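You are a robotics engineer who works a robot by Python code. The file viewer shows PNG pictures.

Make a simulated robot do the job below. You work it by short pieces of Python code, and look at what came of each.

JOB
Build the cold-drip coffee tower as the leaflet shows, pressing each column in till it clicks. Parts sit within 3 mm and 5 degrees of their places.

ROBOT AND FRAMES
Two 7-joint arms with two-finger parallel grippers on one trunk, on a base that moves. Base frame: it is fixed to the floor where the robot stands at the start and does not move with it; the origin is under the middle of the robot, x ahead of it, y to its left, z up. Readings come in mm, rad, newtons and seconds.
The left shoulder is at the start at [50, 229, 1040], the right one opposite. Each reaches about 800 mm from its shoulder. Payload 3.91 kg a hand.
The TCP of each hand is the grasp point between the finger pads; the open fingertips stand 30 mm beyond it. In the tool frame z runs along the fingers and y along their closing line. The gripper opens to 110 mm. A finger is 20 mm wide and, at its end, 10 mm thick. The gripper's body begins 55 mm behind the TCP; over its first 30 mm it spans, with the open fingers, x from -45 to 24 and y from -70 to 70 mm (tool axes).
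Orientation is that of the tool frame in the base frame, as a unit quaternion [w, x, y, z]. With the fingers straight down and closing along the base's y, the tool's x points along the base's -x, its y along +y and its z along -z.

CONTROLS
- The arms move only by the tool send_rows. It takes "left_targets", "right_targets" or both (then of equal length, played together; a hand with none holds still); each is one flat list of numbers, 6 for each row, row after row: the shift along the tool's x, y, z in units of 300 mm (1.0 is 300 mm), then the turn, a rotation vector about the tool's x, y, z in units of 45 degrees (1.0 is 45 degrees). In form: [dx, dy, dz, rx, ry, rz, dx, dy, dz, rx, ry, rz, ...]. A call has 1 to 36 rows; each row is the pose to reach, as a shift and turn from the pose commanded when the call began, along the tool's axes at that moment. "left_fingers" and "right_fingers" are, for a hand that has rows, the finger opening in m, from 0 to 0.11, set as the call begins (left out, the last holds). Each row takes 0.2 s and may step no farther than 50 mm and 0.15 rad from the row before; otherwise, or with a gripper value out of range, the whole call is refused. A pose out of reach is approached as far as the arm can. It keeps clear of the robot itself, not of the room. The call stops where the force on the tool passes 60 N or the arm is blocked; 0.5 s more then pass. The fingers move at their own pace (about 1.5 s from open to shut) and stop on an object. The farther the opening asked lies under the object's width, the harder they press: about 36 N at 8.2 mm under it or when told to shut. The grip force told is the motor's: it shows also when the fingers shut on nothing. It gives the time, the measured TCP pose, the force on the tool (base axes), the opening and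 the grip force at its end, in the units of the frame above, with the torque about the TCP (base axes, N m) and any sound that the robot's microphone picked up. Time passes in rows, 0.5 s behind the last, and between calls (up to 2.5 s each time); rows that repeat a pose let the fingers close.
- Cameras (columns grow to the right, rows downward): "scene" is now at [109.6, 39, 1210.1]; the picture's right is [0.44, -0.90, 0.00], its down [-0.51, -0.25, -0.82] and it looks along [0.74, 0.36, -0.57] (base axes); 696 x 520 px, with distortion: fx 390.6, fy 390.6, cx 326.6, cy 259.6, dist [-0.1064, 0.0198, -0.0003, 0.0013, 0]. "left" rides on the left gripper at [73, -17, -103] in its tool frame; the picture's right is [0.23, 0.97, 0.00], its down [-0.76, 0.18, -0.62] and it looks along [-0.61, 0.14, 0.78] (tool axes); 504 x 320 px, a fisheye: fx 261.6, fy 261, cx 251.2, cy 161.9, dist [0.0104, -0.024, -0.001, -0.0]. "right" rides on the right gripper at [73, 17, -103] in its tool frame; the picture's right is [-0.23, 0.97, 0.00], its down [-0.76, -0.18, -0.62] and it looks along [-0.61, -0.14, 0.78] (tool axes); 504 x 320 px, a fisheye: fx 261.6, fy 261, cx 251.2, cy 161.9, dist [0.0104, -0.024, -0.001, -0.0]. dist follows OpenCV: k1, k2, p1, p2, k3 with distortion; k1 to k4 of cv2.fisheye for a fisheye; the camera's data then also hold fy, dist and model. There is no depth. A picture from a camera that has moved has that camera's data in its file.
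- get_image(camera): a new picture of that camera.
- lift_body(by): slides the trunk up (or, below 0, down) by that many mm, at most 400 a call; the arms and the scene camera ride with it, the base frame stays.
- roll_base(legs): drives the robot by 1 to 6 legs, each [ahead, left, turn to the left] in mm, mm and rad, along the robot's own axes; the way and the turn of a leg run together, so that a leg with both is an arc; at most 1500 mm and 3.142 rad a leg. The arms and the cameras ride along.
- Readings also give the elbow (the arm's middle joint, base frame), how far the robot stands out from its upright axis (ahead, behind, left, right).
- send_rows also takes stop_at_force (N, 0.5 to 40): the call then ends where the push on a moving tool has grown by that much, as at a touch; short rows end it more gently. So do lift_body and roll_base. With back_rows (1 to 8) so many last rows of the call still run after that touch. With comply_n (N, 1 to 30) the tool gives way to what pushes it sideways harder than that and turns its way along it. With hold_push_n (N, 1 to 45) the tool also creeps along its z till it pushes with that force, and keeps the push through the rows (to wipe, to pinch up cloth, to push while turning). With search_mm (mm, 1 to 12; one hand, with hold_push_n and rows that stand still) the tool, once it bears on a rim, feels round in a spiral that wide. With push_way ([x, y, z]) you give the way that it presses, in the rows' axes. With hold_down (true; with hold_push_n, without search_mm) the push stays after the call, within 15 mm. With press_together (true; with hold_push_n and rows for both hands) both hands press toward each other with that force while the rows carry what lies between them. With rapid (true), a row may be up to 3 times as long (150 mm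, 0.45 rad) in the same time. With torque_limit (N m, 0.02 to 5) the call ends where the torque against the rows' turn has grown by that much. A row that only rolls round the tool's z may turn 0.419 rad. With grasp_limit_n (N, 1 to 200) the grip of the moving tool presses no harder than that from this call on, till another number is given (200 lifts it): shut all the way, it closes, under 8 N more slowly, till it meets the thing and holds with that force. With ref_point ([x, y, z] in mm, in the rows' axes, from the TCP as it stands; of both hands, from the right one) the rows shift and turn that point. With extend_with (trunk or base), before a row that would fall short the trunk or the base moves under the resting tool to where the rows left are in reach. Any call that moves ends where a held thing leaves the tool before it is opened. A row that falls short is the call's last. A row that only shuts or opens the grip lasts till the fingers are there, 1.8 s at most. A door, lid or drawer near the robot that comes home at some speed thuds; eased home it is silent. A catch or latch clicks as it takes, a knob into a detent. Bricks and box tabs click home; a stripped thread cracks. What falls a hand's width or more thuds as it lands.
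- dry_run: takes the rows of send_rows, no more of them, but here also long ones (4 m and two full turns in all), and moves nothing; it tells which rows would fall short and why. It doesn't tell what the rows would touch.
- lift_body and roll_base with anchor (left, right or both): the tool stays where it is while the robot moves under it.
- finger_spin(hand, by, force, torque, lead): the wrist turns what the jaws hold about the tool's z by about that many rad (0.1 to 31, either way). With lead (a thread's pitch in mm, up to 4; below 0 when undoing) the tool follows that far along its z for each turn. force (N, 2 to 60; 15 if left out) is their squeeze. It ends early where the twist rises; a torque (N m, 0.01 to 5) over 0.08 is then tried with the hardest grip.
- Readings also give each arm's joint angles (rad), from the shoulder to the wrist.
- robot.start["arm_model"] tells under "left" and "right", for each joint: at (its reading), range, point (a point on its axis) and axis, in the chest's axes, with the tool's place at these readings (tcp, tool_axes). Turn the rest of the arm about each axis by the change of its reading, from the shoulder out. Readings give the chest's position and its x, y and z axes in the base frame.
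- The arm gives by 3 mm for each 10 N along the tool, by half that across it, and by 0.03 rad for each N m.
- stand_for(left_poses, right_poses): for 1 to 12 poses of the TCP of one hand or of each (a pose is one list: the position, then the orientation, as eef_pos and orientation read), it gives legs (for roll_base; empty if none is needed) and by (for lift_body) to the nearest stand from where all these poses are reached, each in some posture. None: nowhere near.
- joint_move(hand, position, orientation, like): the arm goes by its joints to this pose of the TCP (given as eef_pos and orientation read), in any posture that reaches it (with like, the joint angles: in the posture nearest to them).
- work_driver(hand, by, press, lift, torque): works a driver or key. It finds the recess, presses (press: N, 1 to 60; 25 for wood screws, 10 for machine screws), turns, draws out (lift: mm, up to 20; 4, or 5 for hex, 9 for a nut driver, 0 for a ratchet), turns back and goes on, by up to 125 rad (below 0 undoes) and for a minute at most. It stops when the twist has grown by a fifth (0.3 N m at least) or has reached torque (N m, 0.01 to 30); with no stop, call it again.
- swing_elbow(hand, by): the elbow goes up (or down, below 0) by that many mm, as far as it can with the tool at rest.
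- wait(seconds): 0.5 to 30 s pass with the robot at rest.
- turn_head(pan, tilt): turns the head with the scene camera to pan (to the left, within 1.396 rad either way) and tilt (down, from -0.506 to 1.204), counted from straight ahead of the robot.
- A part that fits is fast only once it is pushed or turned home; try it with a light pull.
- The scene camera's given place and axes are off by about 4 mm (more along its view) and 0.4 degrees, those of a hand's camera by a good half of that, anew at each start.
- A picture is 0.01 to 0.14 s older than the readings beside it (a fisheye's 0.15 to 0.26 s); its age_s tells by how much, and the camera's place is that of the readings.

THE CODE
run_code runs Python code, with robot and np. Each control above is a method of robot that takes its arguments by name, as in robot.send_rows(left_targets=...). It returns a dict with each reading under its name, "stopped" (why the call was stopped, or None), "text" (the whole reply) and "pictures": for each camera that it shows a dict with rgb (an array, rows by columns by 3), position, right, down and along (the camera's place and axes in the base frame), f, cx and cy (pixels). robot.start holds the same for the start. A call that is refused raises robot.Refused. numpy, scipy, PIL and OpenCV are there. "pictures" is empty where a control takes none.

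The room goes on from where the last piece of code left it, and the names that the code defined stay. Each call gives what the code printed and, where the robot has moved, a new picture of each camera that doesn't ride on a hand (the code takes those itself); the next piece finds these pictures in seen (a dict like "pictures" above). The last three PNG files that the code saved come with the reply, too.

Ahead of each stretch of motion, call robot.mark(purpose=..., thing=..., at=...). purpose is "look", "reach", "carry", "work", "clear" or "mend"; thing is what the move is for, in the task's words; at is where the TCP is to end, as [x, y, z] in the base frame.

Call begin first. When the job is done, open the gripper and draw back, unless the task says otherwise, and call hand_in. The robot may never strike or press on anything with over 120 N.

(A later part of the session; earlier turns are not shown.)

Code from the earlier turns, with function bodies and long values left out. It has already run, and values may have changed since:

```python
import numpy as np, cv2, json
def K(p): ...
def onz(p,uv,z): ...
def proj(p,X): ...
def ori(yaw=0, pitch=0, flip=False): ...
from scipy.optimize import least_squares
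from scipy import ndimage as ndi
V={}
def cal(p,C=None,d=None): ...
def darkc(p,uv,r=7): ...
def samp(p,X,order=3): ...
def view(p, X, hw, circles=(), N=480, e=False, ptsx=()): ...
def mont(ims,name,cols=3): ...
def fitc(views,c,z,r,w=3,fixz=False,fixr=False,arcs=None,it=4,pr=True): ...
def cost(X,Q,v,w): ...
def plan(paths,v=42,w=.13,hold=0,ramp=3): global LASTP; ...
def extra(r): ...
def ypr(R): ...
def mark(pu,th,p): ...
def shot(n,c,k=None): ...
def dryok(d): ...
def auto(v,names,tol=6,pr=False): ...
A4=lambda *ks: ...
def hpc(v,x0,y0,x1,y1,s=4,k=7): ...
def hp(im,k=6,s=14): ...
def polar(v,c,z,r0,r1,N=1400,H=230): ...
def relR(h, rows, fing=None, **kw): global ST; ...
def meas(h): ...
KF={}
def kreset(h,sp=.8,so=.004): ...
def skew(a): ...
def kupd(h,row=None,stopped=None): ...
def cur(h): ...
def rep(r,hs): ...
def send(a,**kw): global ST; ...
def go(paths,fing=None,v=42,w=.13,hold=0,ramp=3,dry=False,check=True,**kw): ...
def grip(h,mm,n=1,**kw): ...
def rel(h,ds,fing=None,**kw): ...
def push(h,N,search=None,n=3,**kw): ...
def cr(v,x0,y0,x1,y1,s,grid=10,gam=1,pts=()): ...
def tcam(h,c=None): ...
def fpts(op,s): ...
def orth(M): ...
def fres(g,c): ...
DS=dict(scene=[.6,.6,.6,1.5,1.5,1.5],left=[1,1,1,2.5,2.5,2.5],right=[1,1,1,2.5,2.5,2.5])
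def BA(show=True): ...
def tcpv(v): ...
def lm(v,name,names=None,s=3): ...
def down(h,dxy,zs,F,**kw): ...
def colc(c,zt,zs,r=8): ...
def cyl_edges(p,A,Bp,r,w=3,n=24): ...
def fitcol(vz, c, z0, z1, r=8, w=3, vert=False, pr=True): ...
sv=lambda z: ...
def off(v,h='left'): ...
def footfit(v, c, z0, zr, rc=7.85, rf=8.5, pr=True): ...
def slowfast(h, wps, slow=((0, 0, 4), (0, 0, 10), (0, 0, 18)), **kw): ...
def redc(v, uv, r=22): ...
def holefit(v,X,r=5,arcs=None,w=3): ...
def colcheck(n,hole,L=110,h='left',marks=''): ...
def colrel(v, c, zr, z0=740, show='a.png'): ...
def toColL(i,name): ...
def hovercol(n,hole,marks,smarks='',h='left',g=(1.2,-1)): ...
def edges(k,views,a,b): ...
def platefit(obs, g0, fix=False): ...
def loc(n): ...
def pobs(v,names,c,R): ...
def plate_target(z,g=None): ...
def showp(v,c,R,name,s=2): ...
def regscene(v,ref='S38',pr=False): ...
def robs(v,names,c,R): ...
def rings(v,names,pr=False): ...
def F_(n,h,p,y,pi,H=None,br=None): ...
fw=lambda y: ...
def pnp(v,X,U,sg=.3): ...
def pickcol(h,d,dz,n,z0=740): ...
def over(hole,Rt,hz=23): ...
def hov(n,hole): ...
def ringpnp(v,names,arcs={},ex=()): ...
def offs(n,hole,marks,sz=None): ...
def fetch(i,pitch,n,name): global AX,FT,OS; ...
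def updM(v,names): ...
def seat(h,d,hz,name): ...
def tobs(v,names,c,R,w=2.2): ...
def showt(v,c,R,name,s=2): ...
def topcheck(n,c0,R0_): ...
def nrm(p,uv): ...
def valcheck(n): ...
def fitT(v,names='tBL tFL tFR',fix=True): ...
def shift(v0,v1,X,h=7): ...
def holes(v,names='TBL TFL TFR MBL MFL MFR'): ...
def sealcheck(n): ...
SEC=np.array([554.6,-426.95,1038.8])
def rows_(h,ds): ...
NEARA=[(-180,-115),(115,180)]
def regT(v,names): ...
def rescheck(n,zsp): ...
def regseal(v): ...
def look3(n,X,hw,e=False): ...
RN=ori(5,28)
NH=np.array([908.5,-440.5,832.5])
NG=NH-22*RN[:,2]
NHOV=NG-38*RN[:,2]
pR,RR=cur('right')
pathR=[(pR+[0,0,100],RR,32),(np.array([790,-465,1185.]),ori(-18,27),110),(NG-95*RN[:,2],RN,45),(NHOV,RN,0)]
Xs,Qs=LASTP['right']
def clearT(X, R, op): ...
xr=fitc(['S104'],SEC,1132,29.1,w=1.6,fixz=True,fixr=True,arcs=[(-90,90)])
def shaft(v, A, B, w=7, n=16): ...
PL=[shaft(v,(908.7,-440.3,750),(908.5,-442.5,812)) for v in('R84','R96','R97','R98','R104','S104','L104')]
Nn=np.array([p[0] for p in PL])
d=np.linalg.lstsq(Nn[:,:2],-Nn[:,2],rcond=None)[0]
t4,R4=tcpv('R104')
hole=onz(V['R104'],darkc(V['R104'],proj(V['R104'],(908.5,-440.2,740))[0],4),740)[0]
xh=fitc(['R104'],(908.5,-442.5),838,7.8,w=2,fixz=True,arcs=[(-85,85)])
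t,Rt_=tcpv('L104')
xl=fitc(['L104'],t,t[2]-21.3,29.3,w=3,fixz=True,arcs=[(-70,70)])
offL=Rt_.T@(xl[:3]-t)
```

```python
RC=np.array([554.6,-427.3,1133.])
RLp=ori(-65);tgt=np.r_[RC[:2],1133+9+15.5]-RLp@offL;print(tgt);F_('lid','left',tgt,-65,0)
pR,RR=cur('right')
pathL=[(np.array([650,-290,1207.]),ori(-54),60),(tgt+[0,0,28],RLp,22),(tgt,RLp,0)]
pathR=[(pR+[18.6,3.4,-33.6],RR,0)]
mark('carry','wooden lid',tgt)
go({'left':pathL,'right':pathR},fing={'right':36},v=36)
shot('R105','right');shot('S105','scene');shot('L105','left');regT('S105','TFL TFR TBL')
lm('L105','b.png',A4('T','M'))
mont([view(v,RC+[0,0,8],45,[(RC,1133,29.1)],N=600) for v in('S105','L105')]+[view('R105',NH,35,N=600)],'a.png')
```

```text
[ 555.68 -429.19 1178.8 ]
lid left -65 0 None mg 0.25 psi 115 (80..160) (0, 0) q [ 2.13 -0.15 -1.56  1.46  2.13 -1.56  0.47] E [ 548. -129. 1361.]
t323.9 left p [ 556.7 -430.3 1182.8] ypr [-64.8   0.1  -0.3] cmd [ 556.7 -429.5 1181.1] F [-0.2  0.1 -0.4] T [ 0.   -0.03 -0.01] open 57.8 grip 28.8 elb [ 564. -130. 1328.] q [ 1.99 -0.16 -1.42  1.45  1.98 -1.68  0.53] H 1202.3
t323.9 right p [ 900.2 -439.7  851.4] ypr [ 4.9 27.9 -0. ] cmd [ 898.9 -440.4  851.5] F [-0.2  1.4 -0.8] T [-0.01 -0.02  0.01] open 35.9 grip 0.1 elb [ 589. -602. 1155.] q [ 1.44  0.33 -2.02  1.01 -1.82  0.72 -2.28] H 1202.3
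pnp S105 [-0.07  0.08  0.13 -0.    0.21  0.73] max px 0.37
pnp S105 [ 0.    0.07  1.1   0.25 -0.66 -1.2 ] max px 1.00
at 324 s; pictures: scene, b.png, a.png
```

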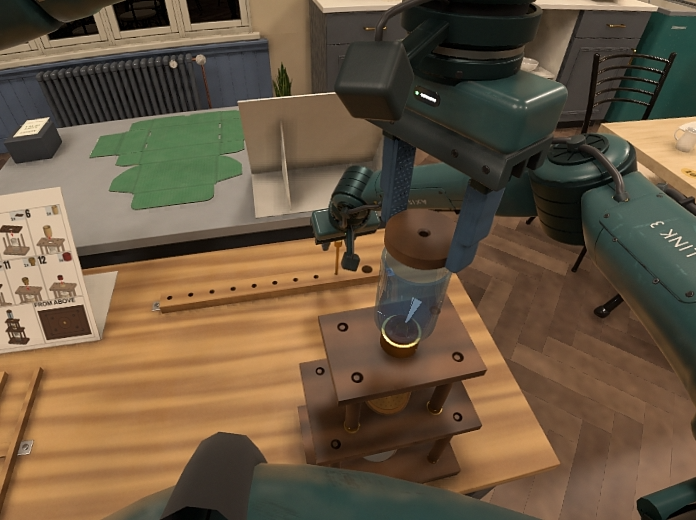

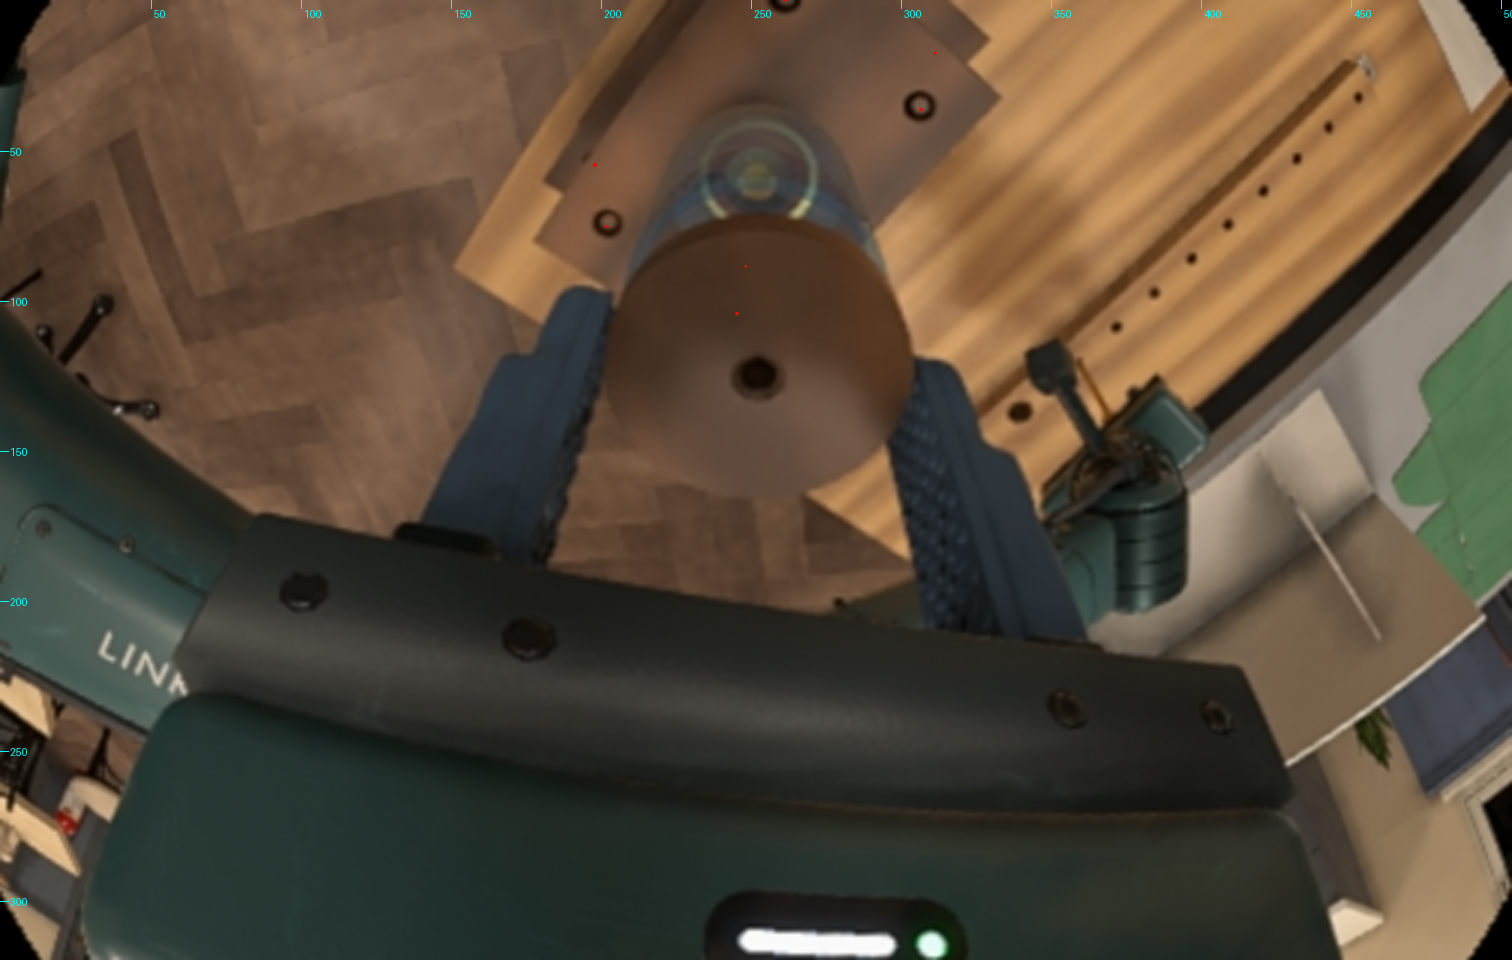

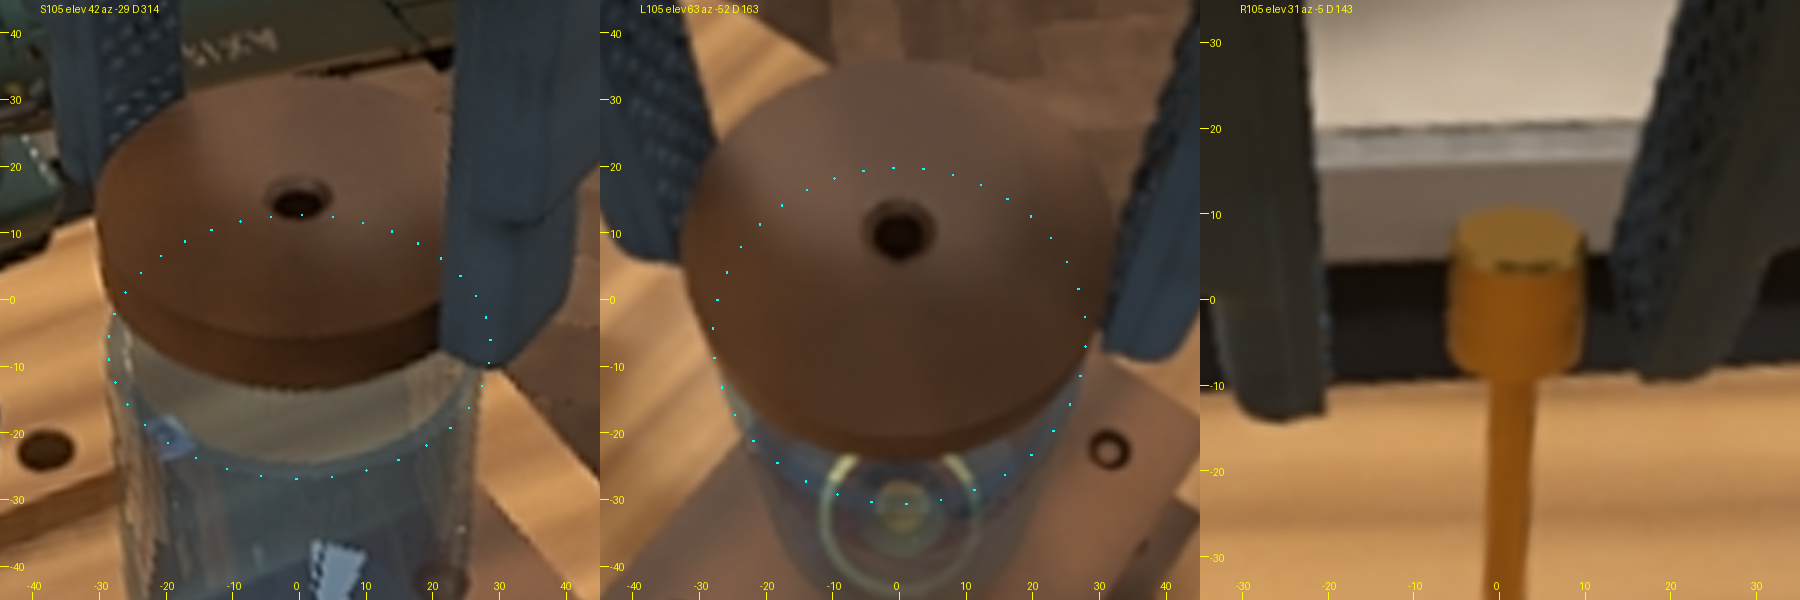

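```python
def regS(v,ref='S104'):
    # register a scene picture on fixed things seen in the reference
    g0=V[ref]['f32'].mean(2).astype(np.float32);g1=V[v]['f32'].mean(2).astype(np.float32);X=[];U=[];V[v]['d']=np.zeros(6);cal(V[v])
    for uv,z in [((157,306),724),((169,297),740),((232,288),740),((274,282),740),((26,447),722),((558,464),720),((100,339),722),((117,272),722),((299,407),744),((458,472),744),((320,371),896),((336,444),896),((457,417),896)]:
        P3=onz(V[ref],uv,z)[0];u1=proj(V[v],P3)[0]
        a=cv2.resize(cv2.getRectSubPix(g0,(15,15),tuple(map(float,uv))),None,fx=8,fy=8,interpolation=cv2.INTER_CUBIC);b=cv2.resize(cv2.getRectSubPix(g1,(23,23),tuple(map(float,u1))),None,fx=8,fy=8,interpolation=cv2.INTER_CUBIC)
        m=cv2.matchTemplate(b,a,cv2.TM_CCOEFF_NORMED);_,mx,_,l=cv2.minMaxLoc(m)
        if mx>.93:X.append(P3);U.append(u1+np.array(l)/8-4)
    s=least_squares(lambda d:np.r_[((proj(cal(dict(V[v]),None,d),X)-U)/.15).ravel(),d/DS['scene']],np.zeros(6),loss='soft_l1');V[v]['d']=s.x;cal(V[v])
    print('reg',v,len(X),s.x,'max px %.2f'%(abs(s.fun[:-6]).max()*.15))
def lidcheck(n,rim=True):
    S,L='S%d'%n,'L%d'%n
    regS(S);regT(L,'TBL TFR');t,Rt_=tcpv(L);c=t+Rt_@offL;print('lid by hand',c)
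    x=fitc([S,L],c,c[2],29.4,w=2,fixr=True,arcs=[(-45,60)])
    for v in(S,L):
        fitc([v],x,x[2],29.4,w=1.6,fixz=True,fixr=True,arcs=[(-45,60)])
        footfit(v,RC,0,(1075,1110),rc=29.1)
        if rim:fitc([v],RC,1133,26.15,w=1.4,fixz=True,fixr=True,arcs=NEARA)
    print('need',RC[:2]-x[:2],'top over rim',x[2]-1133)
    mont([view(v,RC+[0,0,5],42,[(RC,1133,29.1),(x,x[2],29.4)],N=700) for v in(S,L)],'a.png');return x
x=lidcheck(105)
```

```text
reg S105 13 [ 0.12 -0.08 -0.1  -0.15  0.14  0.58] max px 0.09
pnp L105 [ 0.12  1.17 -0.49 -0.8  -0.27  0.65] max px 0.15
pnp L105 [ 0.14  1.19 -0.54 -0.81 -0.22  0.6 ] max px 0.15
lid by hand [ 555.5  -427.84 1161.52]
circle ['S105', 'L105'] [ 556.97 -429.62 1158.98   29.4 ] n 40 med 0.23
circle ['S105'] [ 557.13 -429.16 1158.98   29.4 ] n 20 med 0.29
foot [ 554.64 -427.23] r 29.08 med 0.15
circle ['S105'] [ 554.88 -427.39 1133.     26.15] n 25 med 0.07
circle ['L105'] [ 556.93 -429.75 1158.98   29.4 ] n 21 med 0.22
foot [ 556.09 -426.12] r 27.34 med 0.3
circle ['L105'] [ 554.5  -427.29 1133.     26.15] n 25 med 0.31
need [-2.37  2.32] top over rim 25.97545556046407
at 324 s; pictures: a.png
```

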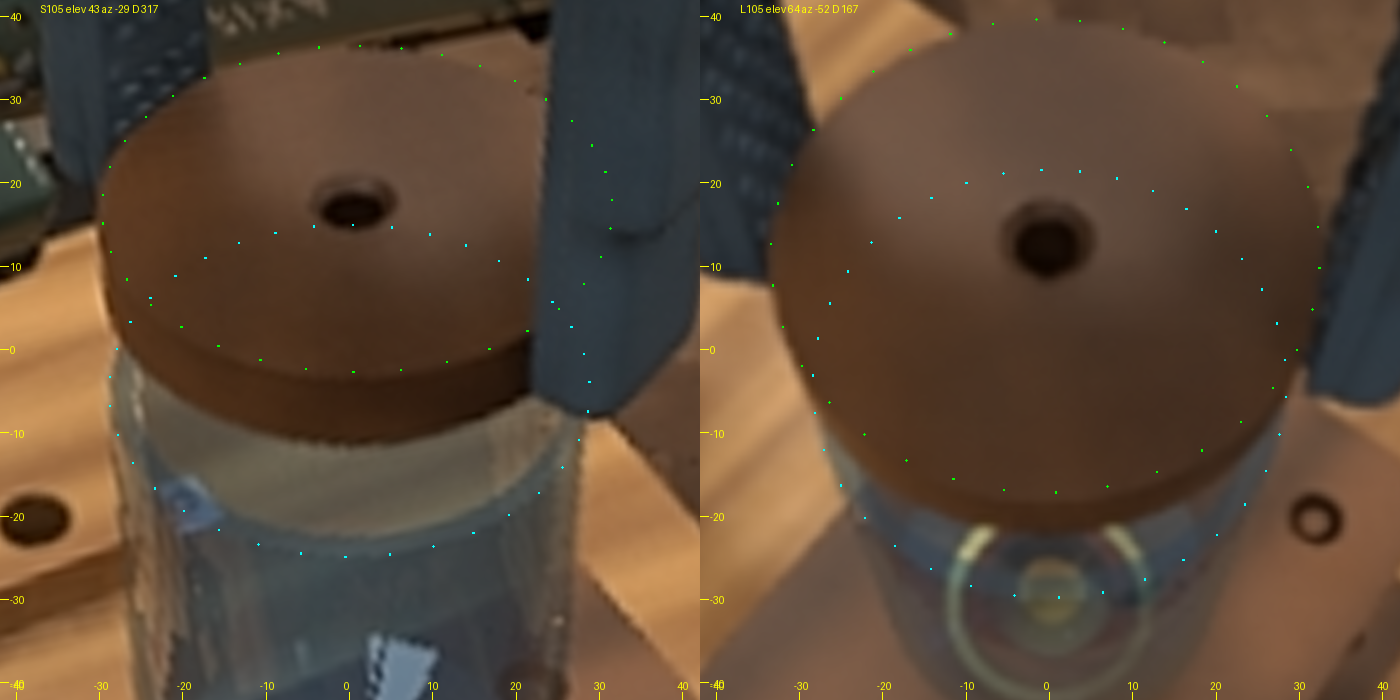

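```python
def lidcheck(n,rim=True,new=True):
    S,L='S%d'%n,'L%d'%n
    if new:shot(S,'scene',8);shot(L,'left')
    regS(S);regT(L,'TBL TFR');t,Rt_=tcpv(L);c=t+Rt_@offL;print('lid by hand',c)
    x=fitc([S,L],c,c[2]-1,29.4,w=2,fixr=True,arcs=[(-45,60)])
    xb=fitc([S,L],c,c[2]-10.5,29.4,w=1.8,fixr=True,arcs=[(-180,-140),(110,180)])
    xh=fitc([S,L],c,c[2],4.9,w=1.2,fixr=True,arcs=[(-100,100)])
    if rim:
        for v in(S,L):fitc([v],RC,1133,26.15,w=1.4,fixz=True,fixr=True,arcs=NEARA)
    footfit(S,RC,0,(1095,1120),rc=29.1)
    mont([view(v,RC+[0,0,5],42,[(RC,1133,29.1),(x,x[2],29.4),(xb,xb[2],29.4)],N=700) for v in(S,L)],'a.png');return x
lidcheck(105,new=False)
mark('carry','wooden lid',(555.6,-428.6,1164))
down('left',(-1.1,.9),[2,4.5,7,8.5],3)
x=lidcheck(106)
```

```text
reg S105 13 [ 0.12 -0.08 -0.1  -0.15  0.14  0.58] max px 0.09
pnp L105 [ 0.12  1.17 -0.49 -0.8  -0.27  0.65] max px 0.15
pnp L105 [ 0.14  1.19 -0.54 -0.81 -0.22  0.6 ] max px 0.15
lid by hand [ 555.5  -427.84 1161.52]
circle ['S105', 'L105'] [ 556.88 -429.58 1159.1    29.4 ] n 41 med 0.23
circle ['S105', 'L105'] [ 556.58 -428.93 1148.69   29.4 ] n 44 med 0.14
circle ['S105', 'L105'] [ 556.65 -429.13 1159.16    4.9 ] n 78 med 0.15
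circle ['S105'] [ 554.88 -427.39 1133.     26.15] n 25 med 0.07
circle ['L105'] [ 554.5  -427.29 1133.     26.15] n 25 med 0.31
foot [ 554.68 -427.15] r 29.04 med 0.13
t325.0 left p [ 554.6 -426.8 1172.7] ypr [-64.8   0.1  -0.3] cmd [ 555.2 -428.  1172.7] F [ 0.9 -0.2 -0.9] T [ 0.   -0.03 -0.03] open 57.8 grip 28.3 elb [ 566. -128. 1330.] q [ 1.99 -0.15 -1.45  1.48  1.99 -1.65  0.53] H 1203.2
reg S106 13 [ 0.05 -0.03 -0.16  0.04  0.15  0.52] max px 0.16
pnp L106 [-0.09  0.98 -0.93 -0.46 -0.64  0.9 ] max px 0.22
pnp L106 [-0.08  1.03 -0.99 -0.48 -0.65  0.94] max px 0.23
lid by hand [ 553.28 -426.65 1153.16]
circle ['S106', 'L106'] [ 556.37 -429.84 1148.03   29.4 ] n 42 med 0.24
circle ['S106', 'L106'] [ 554.76 -427.81 1139.26   29.4 ] n 44 med 0.15
circle ['S106', 'L106'] [ 554.75 -427.76 1150.13    4.9 ] n 80 med 0.34
circle ['S106'] [ 557.08 -425.87 1133.     26.15] n 18 med 0.48
circle ['L106'] [ 553.57 -427.02 1133.     26.15] n 24 med 0.28
foot [ 554.67 -427.17] r 29.11 med 0.16
at 325 s; pictures: scene, a.png
```

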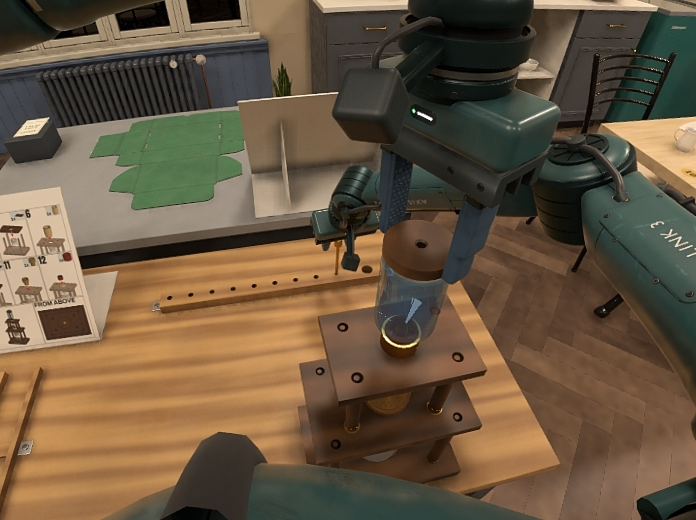

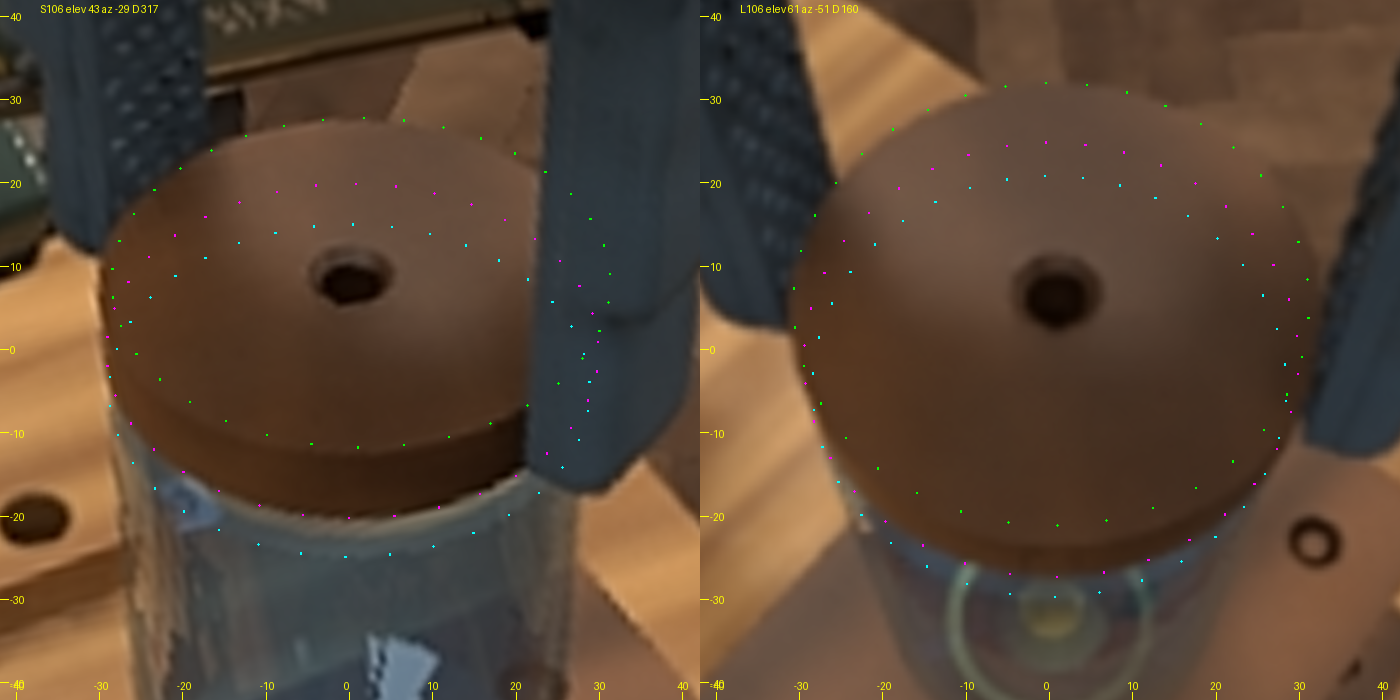

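```python
down('left',(0.1,.1),[1,2.2,3.4,4.6,5.8,7,8,9],3.5)
x=lidcheck(107,rim=False)
```

```text
t327.3 left p [ 556.1 -427.4 1165.5] ypr [-64.8   0.1  -0.3] cmd [ 556.1 -427.4 1165.5] F [0.6 0.6 0.8] T [ 0.02 -0.02  0.01] open 57.8 grip 28.6 elb [ 567. -129. 1328.] q [ 1.98 -0.15 -1.46  1.49  1.98 -1.64  0.54] H 1203.2
   ! ["stopped in row 8 (left hand): the force on the tool changed by as much as was asked; the commanded pose now lies on the row's line, as far along as the tool got"]
reg S107 13 [ 0.01 -0.11 -0.13 -0.06  0.2   0.49] max px 0.16
pnp L107 [ 0.25  0.23  0.3  -0.28  0.13  0.38] max px 0.05
pnp L107 [ 0.26  0.22  0.24 -0.27  0.2   0.23] max px 0.03
lid by hand [ 552.88 -425.62 1145.19]
circle ['S107', 'L107'] [ 553.8  -427.45 1143.02   29.4 ] n 42 med 0.21
circle ['S107', 'L107'] [ 553.45 -426.65 1133.65   29.4 ] n 44 med 0.1
circle ['S107', 'L107'] [ 553.55 -426.76 1143.76    4.9 ] n 80 med 0.14
foot [ 553.85 -428.63] r 29.68 med 0.66
at 327 s; pictures: scene, a.png
```

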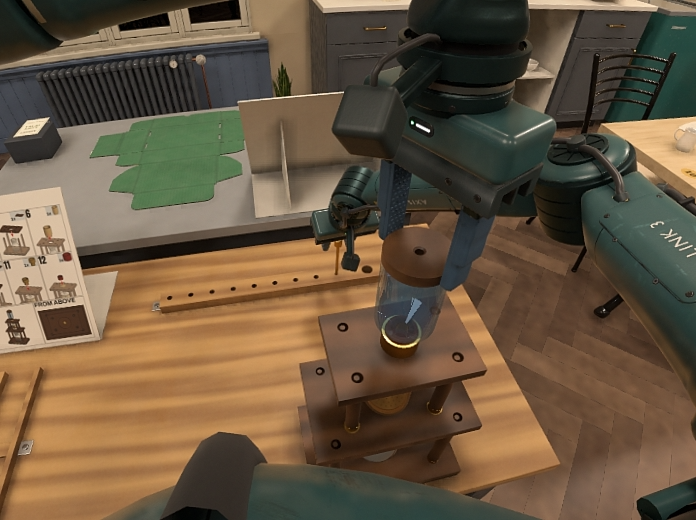

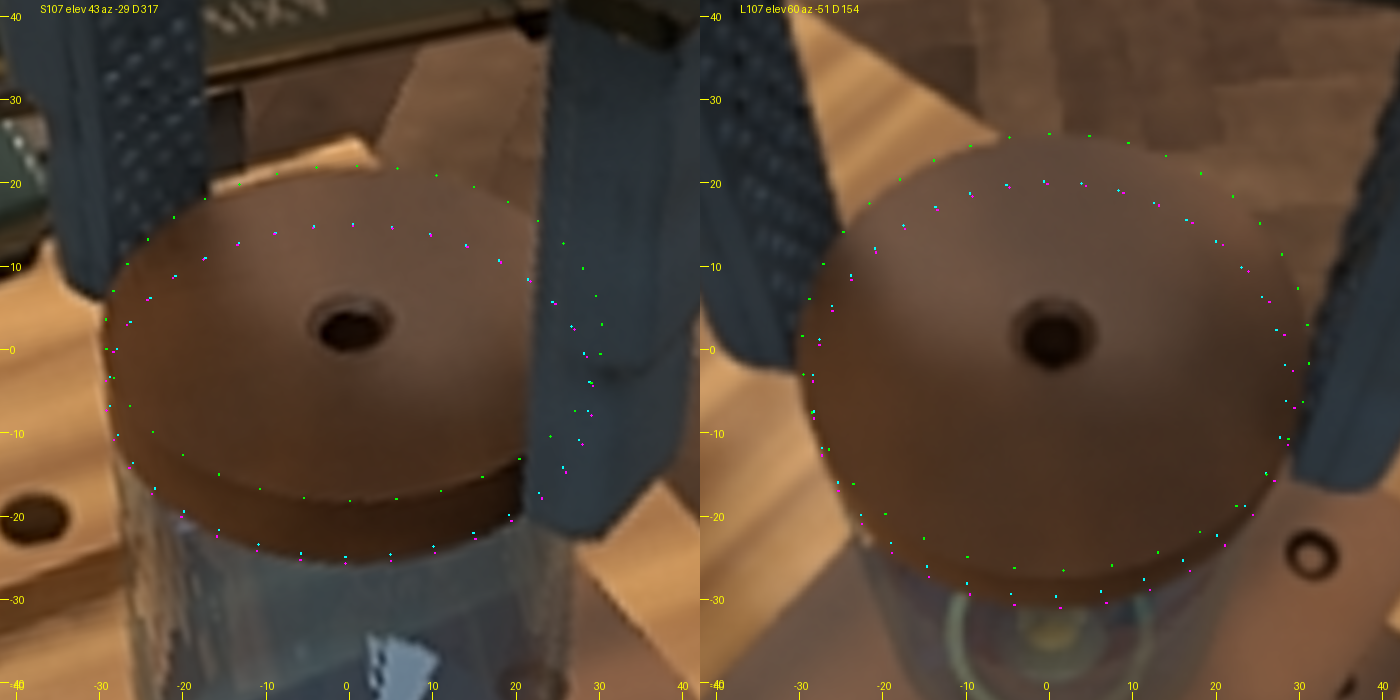

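```python
shot('R107','right');t,Rt_=tcpv('R107');print(t)
a_=fitc(['R107'],(908,-506.6),740,11.6,w=3,fixz=True,fixr=True);b_=fitc(['R107'],(908.7,-395.8),740,5.1,w=3,fixz=True,fixr=True)
sh=np.r_[(a_[:2]+b_[:2])/2-[908.35,-451.2],0];print(sh)
xh=fitc(['R107'],(907.5,-442.5),839,7.6,w=2,fixz=True,fixr=True,arcs=[(-85,85)]);footfit('R107',xh,0,(827,836),rc=7.8)
xb=fitc(['R107'],(907.5,-442.5),825,7.9,w=2,fixz=True,fixr=True,arcs=NEARA)
xb=fitc(['R107','R104','R97','R96'],(907.5,-442.5),825,7.9,w=2,fixr=True,arcs=NEARA)
print('head centre in hand',Rt_.T@(np.r_[xh[:2],832]-t))
mont([view('R107',NH,30,[(xh,839,7.6),(xh,825,7.9)],N=700),view('R107',NH-[0,0,40],80,N=700)],'a.png')
```

```text
[ 898.23 -439.05  852.79]
circle ['R107'] [ 910.05 -507.87  740.     11.6 ] n 72 med 0.37
circle ['R107'] [ 911.19 -394.58  740.      5.1 ] n 52 med 0.24
[ 2.27 -0.02  0.  ]
circle ['R107'] [ 911.9  -442.54  839.      7.6 ] n 34 med 0.27
foot [ 911.91 -442.46] r 8.02 med 0.19
circle ['R107'] [ 905.81 -443.83  825.      7.9 ] n 19 med 0.44
circle ['R107', 'R104', 'R97', 'R96'] [ 908.24 -442.04  823.68    7.9 ] n 88 med 0.42
head centre in hand [-2.04 -4.65 24.61]
at 327 s; pictures: a.png
```

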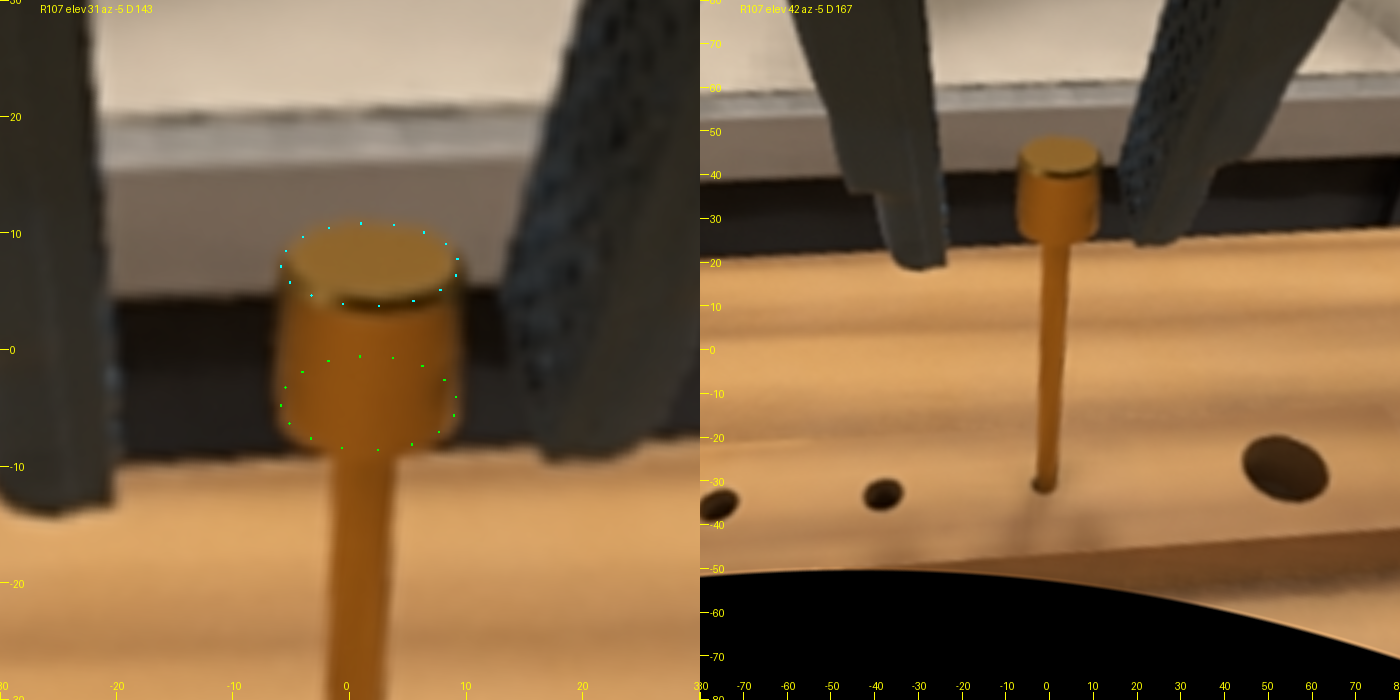

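```python
mark('reach','brass needle',cur('right')[0]+[0,-.8,0])
send({'left_targets':[0.]*24,'right_targets':rows_('right',[(0,-.8,0)]*4),'left_fingers':.078,'right_fingers':0.},grasp_limit_n=33)
shot('R108','right');t,Rt_=tcpv('R108');print(t)
x=lidcheck(108,rim=False)
mont([view('R108',NH,30,N=700),view('R108',NH-[0,0,40],80,N=700)],'b.png')
```

```text
t328.7 left p [ 556.2 -427.5 1165.5] ypr [-64.8   0.1  -0.3] cmd [ 556.1 -427.4 1165.5] F [0.2 0.2 0.7] T [-0.01 -0.    0.  ] open 77.9 grip 0.0 elb [ 567. -129. 1328.] q [ 1.98 -0.15 -1.46  1.49  1.98 -1.64  0.54] H 1203.2
t328.7 right p [ 898.2 -441.4  851.3] ypr [ 4.9 27.9 -0.1] cmd [ 898.7 -441.3  851.4] F [-0.3 -0.8 -0.2] T [-0.01 -0.01 -0.01] open 14.6 grip 35.3 elb [ 591. -601. 1154.] q [ 1.44  0.33 -2.02  1.01 -1.82  0.72 -2.28] H 1203.2
[ 897.64 -439.84  852.2 ]
reg S108 13 [-0.04 -0.1  -0.15 -0.15  0.14  0.5 ] max px 0.11
pnp L108 [ 0.1   0.16  0.37 -0.22 -0.13  0.58] max px 0.09
pnp L108 [ 0.15  0.19  0.19 -0.19 -0.05  0.51] max px 0.07
lid by hand [ 552.8  -425.71 1145.29]
circle ['S108', 'L108'] [ 553.63 -426.84 1143.72   29.4 ] n 40 med 0.29
circle ['S108', 'L108'] [ 553.6  -426.77 1133.4    29.4 ] n 44 med 0.11
circle ['S108', 'L108'] [ 553.77 -426.88 1143.54    4.9 ] n 76 med 0.08
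foot [ 553.75 -428.82] r 29.71 med 0.16
at 329 s; pictures: scene, a.png, b.png
```

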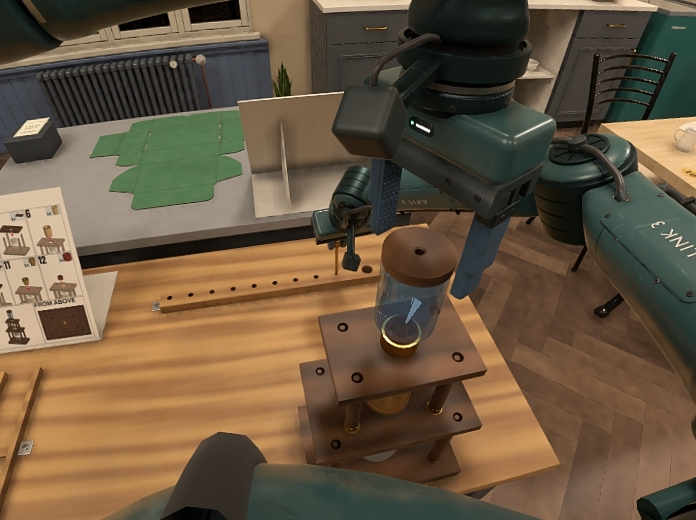

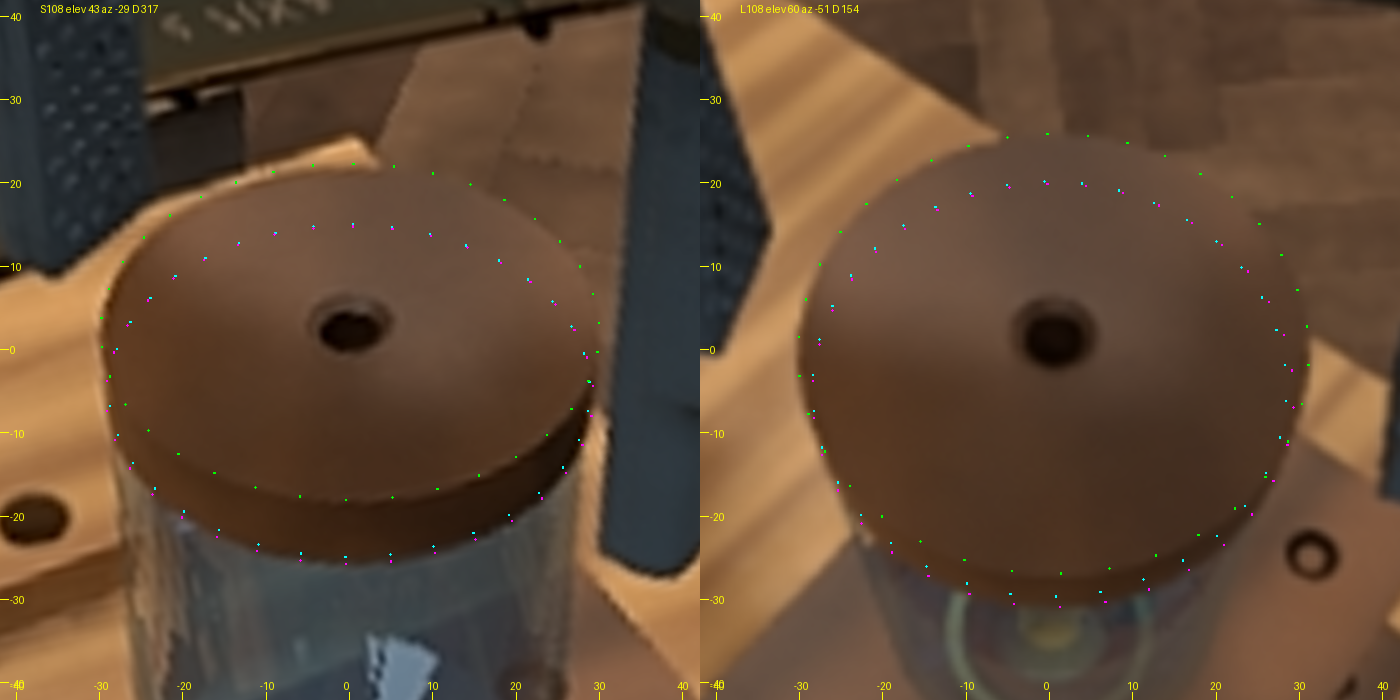

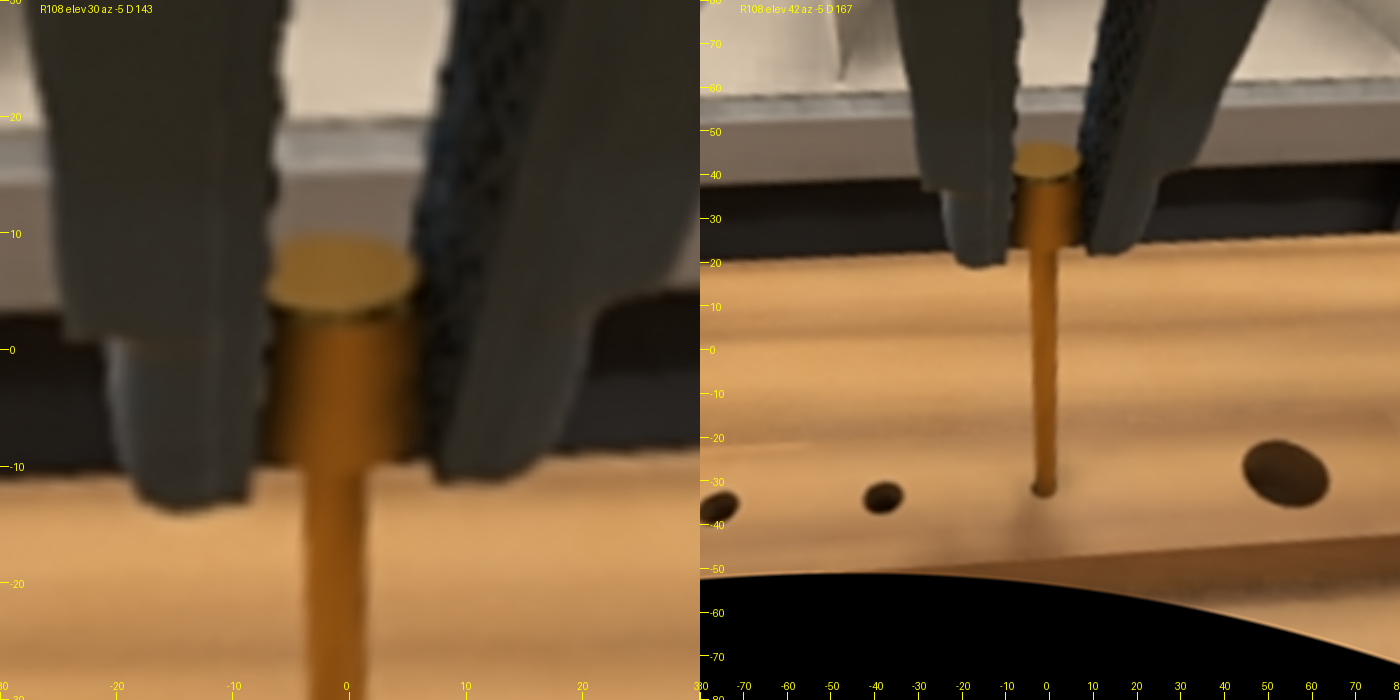

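```python
LH=np.array([553.8,-426.9,1143.5])
t,Rt_=tcpv('R108');offN=Rt_.T@(np.array([910.2,-439.3,721.])-t);offH=Rt_.T@(np.array([909.,-439.2,825.])-t);print(offN,offH)
RNp=ori(-55,28);tgt=LH+[0,0,11]-RNp@offN;print(tgt)
pL,RL=cur('left');pR,RR=cur('right')
paths={'left':[(pL+[0,0,62],RL,25),(np.array([690,-215,1228.]),ori(-65),0)],
       'right':[(pR+[0,0,130],RR,70),(np.array([770,-435,tgt[2]+32]),ori(-15,28),110),(tgt+[0,0,32],RNp,26),(tgt,RNp,0)]}
slow=np.array([(0,0,3),(0,0,8),(0,0,15),(0,0,24.)]);keep={h:KF[h][0].copy() for h in paths}
for h in paths:KF[h][0]=keep[h]+slow[-1]
aR=plan({'right':paths['right']},v=40,ramp=2.5);XR=LASTP['right'][0];nR=len(XR)
aL=plan({'left':paths['left']},v=36,ramp=2.5);nL=len(LASTP['left'][0]);aL=plan({'left':paths['left']},v=36,ramp=2.5,hold=nR-nL);XL=LASTP['left'][0]
A_={}
for h,a in(('left',aL),('right',aR)):
    KF[h][0]=keep[h];R=KF[h][1];rows=np.array(a[h+'_targets']).reshape(-1,6);rows[:,:3]+=slow[-1]@R/300
    A_[h+'_targets']=[float(x) for x in np.r_[np.c_[slow@R/300,np.zeros((4,3))],rows].ravel()]
print(np.round(np.c_[XL,XR]));d=robot.dry_run(**A_);print(d['text'])
if dryok(d):
    mark('carry','brass needle',tgt);send(A_)
    look3(109,LH+[0,0,25],55)
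```

```text
[ 50.16  -0.61 121.88] [ 2.64 -0.35 29.36]
[ 546.88 -415.95 1285.66]
[[ 556. -427. 1196.  899. -441.  883.]
 [ 557. -426. 1216.  899. -441.  906.]
 [ 571. -404. 1228.  898. -441.  942.]
 [ 589. -376. 1228.  893. -441.  980.]
 [ 606. -348. 1228.  884. -441. 1017.]
 [ 624. -320. 1228.  872. -440. 1052.]
 [ 642. -292. 1228.  858. -439. 1088.]
 [ 659. -264. 1228.  844. -439. 1123.]
 [ 676. -237. 1228.  831. -438. 1159.]
 [ 686. -221. 1228.  817. -437. 1195.]
 [ 690. -215. 1228.  803. -437. 1230.]
 [ 690. -215. 1228.  783. -435. 1262.]
 [ 690. -215. 1228.  757. -433. 1289.]
 [ 690. -215. 1228.  723. -431. 1307.]
 [ 690. -215. 1228.  687. -428. 1316.]
 [ 690. -215. 1228.  649. -425. 1318.]
 [ 690. -215. 1228.  611. -421. 1318.]
 [ 690. -215. 1228.  573. -418. 1318.]
 [ 690. -215. 1228.  553. -417. 1314.]
 [ 690. -215. 1228.  547. -416. 1293.]
 [ 690. -215. 1228.  547. -416. 1286.]]
every row is in reach
t334.1 left p [ 690.5 -215.9 1230.4] ypr [-64.8  -0.2  -0.2] cmd [ 690.2 -215.5 1229.2] F [-0.5 -0.4  0.5] T [-0.   -0.02  0.03] open 77.9 grip 0.1 elb [ 548.   37. 1340.] q [ 2.05  0.39 -1.55  1.47  2.   -1.81 -0.01] H 1204.1
t334.1 right p [ 547.3 -415.1 1286.3] ypr [-54.7  28.    0. ] cmd [ 547.1 -415.7 1285.9] F [ 0.1  0.5 -0.3] T [ 0.03 -0.01 -0.02] open 14.6 grip 36.4 elb [ 427. -636. 1458.] q [ 2.68  0.43 -1.8   1.97 -0.91  1.83 -0.84] H 1204.1
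at 334 s; pictures: scene, a.png
```

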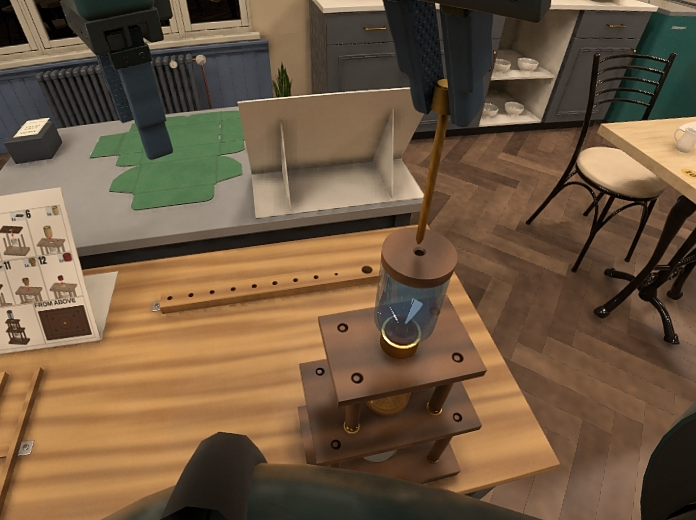

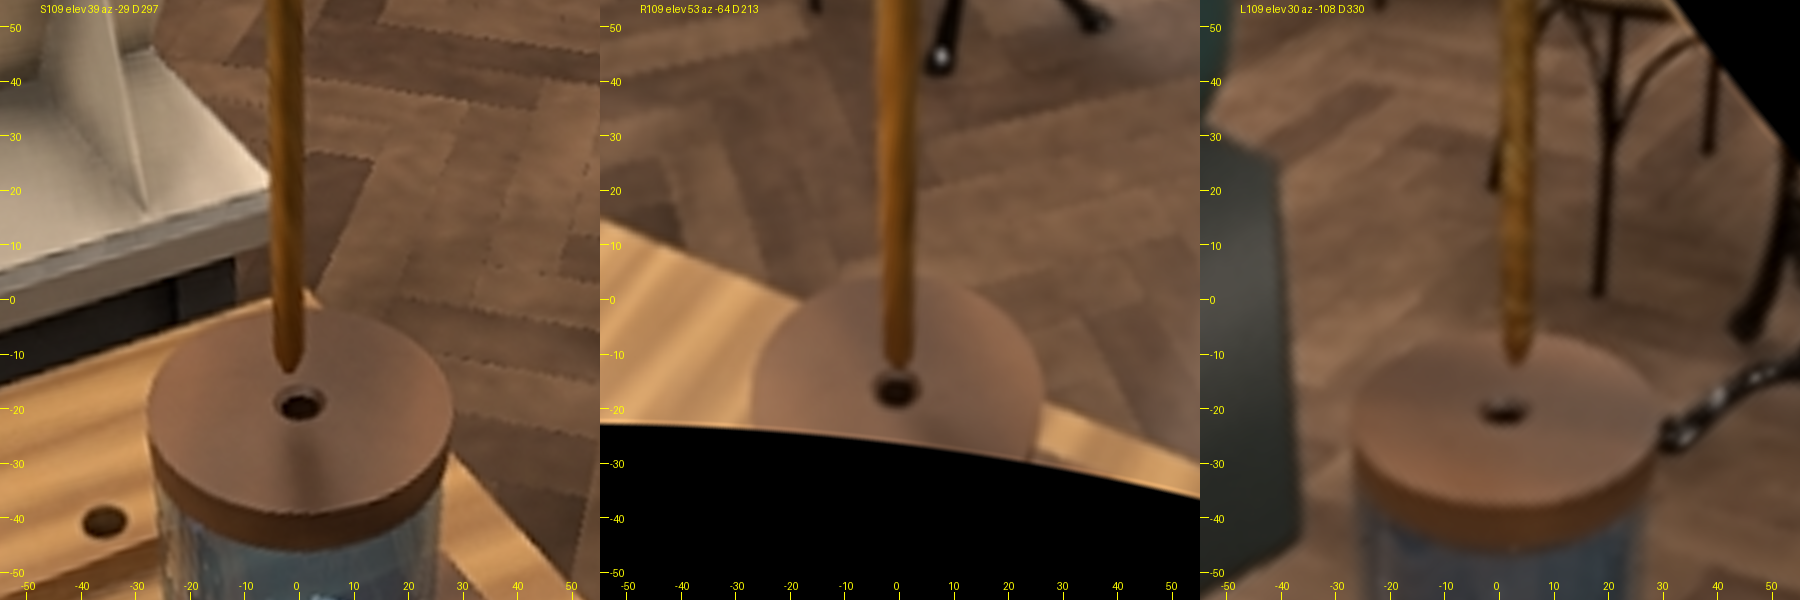

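```python
def ndcheck(n,z0,z1,g=(0,0)):
    PL=[]
    for v in('S%d'%n,'R%d'%n,'L%d'%n):
        V[v]['d']=np.zeros(6);cal(V[v]);p=V[v]
        x=onz(p,darkc(p,proj(p,LH)[0],7),LH[2]-1.3)[0]
        x2=fitc([v],x,LH[2],4.8,w=1.3,fixz=True,fixr=True,pr=False,arcs=[(-180,-40),(40,180)])
        x3=fitc([v],x,LH[2],29.3,w=2,fixz=True,fixr=True,pr=False,arcs=[(-95,-10),(10,95)])
        print(v,x[:2]-LH[:2],x2[:2]-LH[:2],x3[:2]-LH[:2]);p['position']=p['position']-np.r_[np.median([x[:2],x2[:2],x3[:2]],0)-LH[:2],0]
        PL.append(shaft(v,np.r_[LH[:2]+g,z0],np.r_[LH[:2]+g,z1]))
    A=np.array([[n_[0],n_[1]] for n_,o in PL]);out=[]
    for z in(z0,z1):
        b=np.array([n_@o-n_[2]*z for n_,o in PL]);s=np.linalg.lstsq(A,b,rcond=None)[0];out.append(s);print('z',z,'need',LH[:2]-s,'res',A@s-b)
    print('lean',np.degrees((out[1]-out[0])/(z1-z0)));return out
o=ndcheck(109,1161,1235,(-1.5,3))
```

```text
S109 [-0.57  0.18] [-0.23  0.03] [-0.04  0.19]
S109 lat [ 0.48  0.88 -0.  ] off 0.22 0.23 w 5.55 med 0.12
R109 [-0.97  3.22] [-0.81  2.92] [-1.19  3.62]
R109 lat [ 0.9   0.44 -0.  ] off -0.48 0.04 w 5.3 med 0.12
L109 [-1.36 -0.86] [-1.15 -1.17] [-1.19 -0.41]
L109 lat [ 0.95 -0.32  0.  ] off -0.1 0.23 w 5.85 med 0.25
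z 1161 need [ 1.75 -3.13] res [ 0.23 -0.31  0.18]
z 1235 need [ 1.33 -3.05] res [ 0.1  -0.14  0.08]
lean [ 0.33 -0.06]
at 334 s; pictures: none, as the robot has not moved
```

```python
mark('carry','brass needle',(548.7,-418.7,1171))
down('right',(1.1,-2.2),[1.5,3.5,5.5,7],3)
look3(110,LH+[0,0,10],30);o=ndcheck(110,1155,1228)
```

```text
t335.2 right p [ 549.5 -418.3 1279.5] ypr [-55.2  27.8  -0.1] cmd [ 548.6 -418.  1279.1] F [-0.3 -0.1 -1.1] T [ 0.01  0.   -0.01] open 14.6 grip 35.7 elb [ 432. -637. 1456.] q [ 2.67  0.45 -1.81  1.99 -0.92  1.82 -0.83] H 1204.1
S110 [-0.49  0.11] [-0.32  0.11] [-0.07  0.21]
S110 lat [ 0.49  0.87 -0.  ] off 0.01 0.13 w 5.4 med 0.17
R110 [-1.16  1.07] [-0.93  0.77] [-1.22  1.41]
R110 lat [ 0.9   0.43 -0.  ] off 0.08 0.51 w 5.35 med 0.06
L110 [-1.41 -0.85] [-1.34 -0.79] [-1.26 -0.24]
L110 lat [ 0.95 -0.31  0.  ] off -0.06 -0.13 w 5.65 med 0.18
z 1155 need [ 0.01 -0.06] res [-0.04  0.06 -0.03]
z 1228 need [-0.12 -0.29] res [-0.19  0.27 -0.15]
lean [0.1  0.18]
at 335 s; pictures: scene, a.png
```

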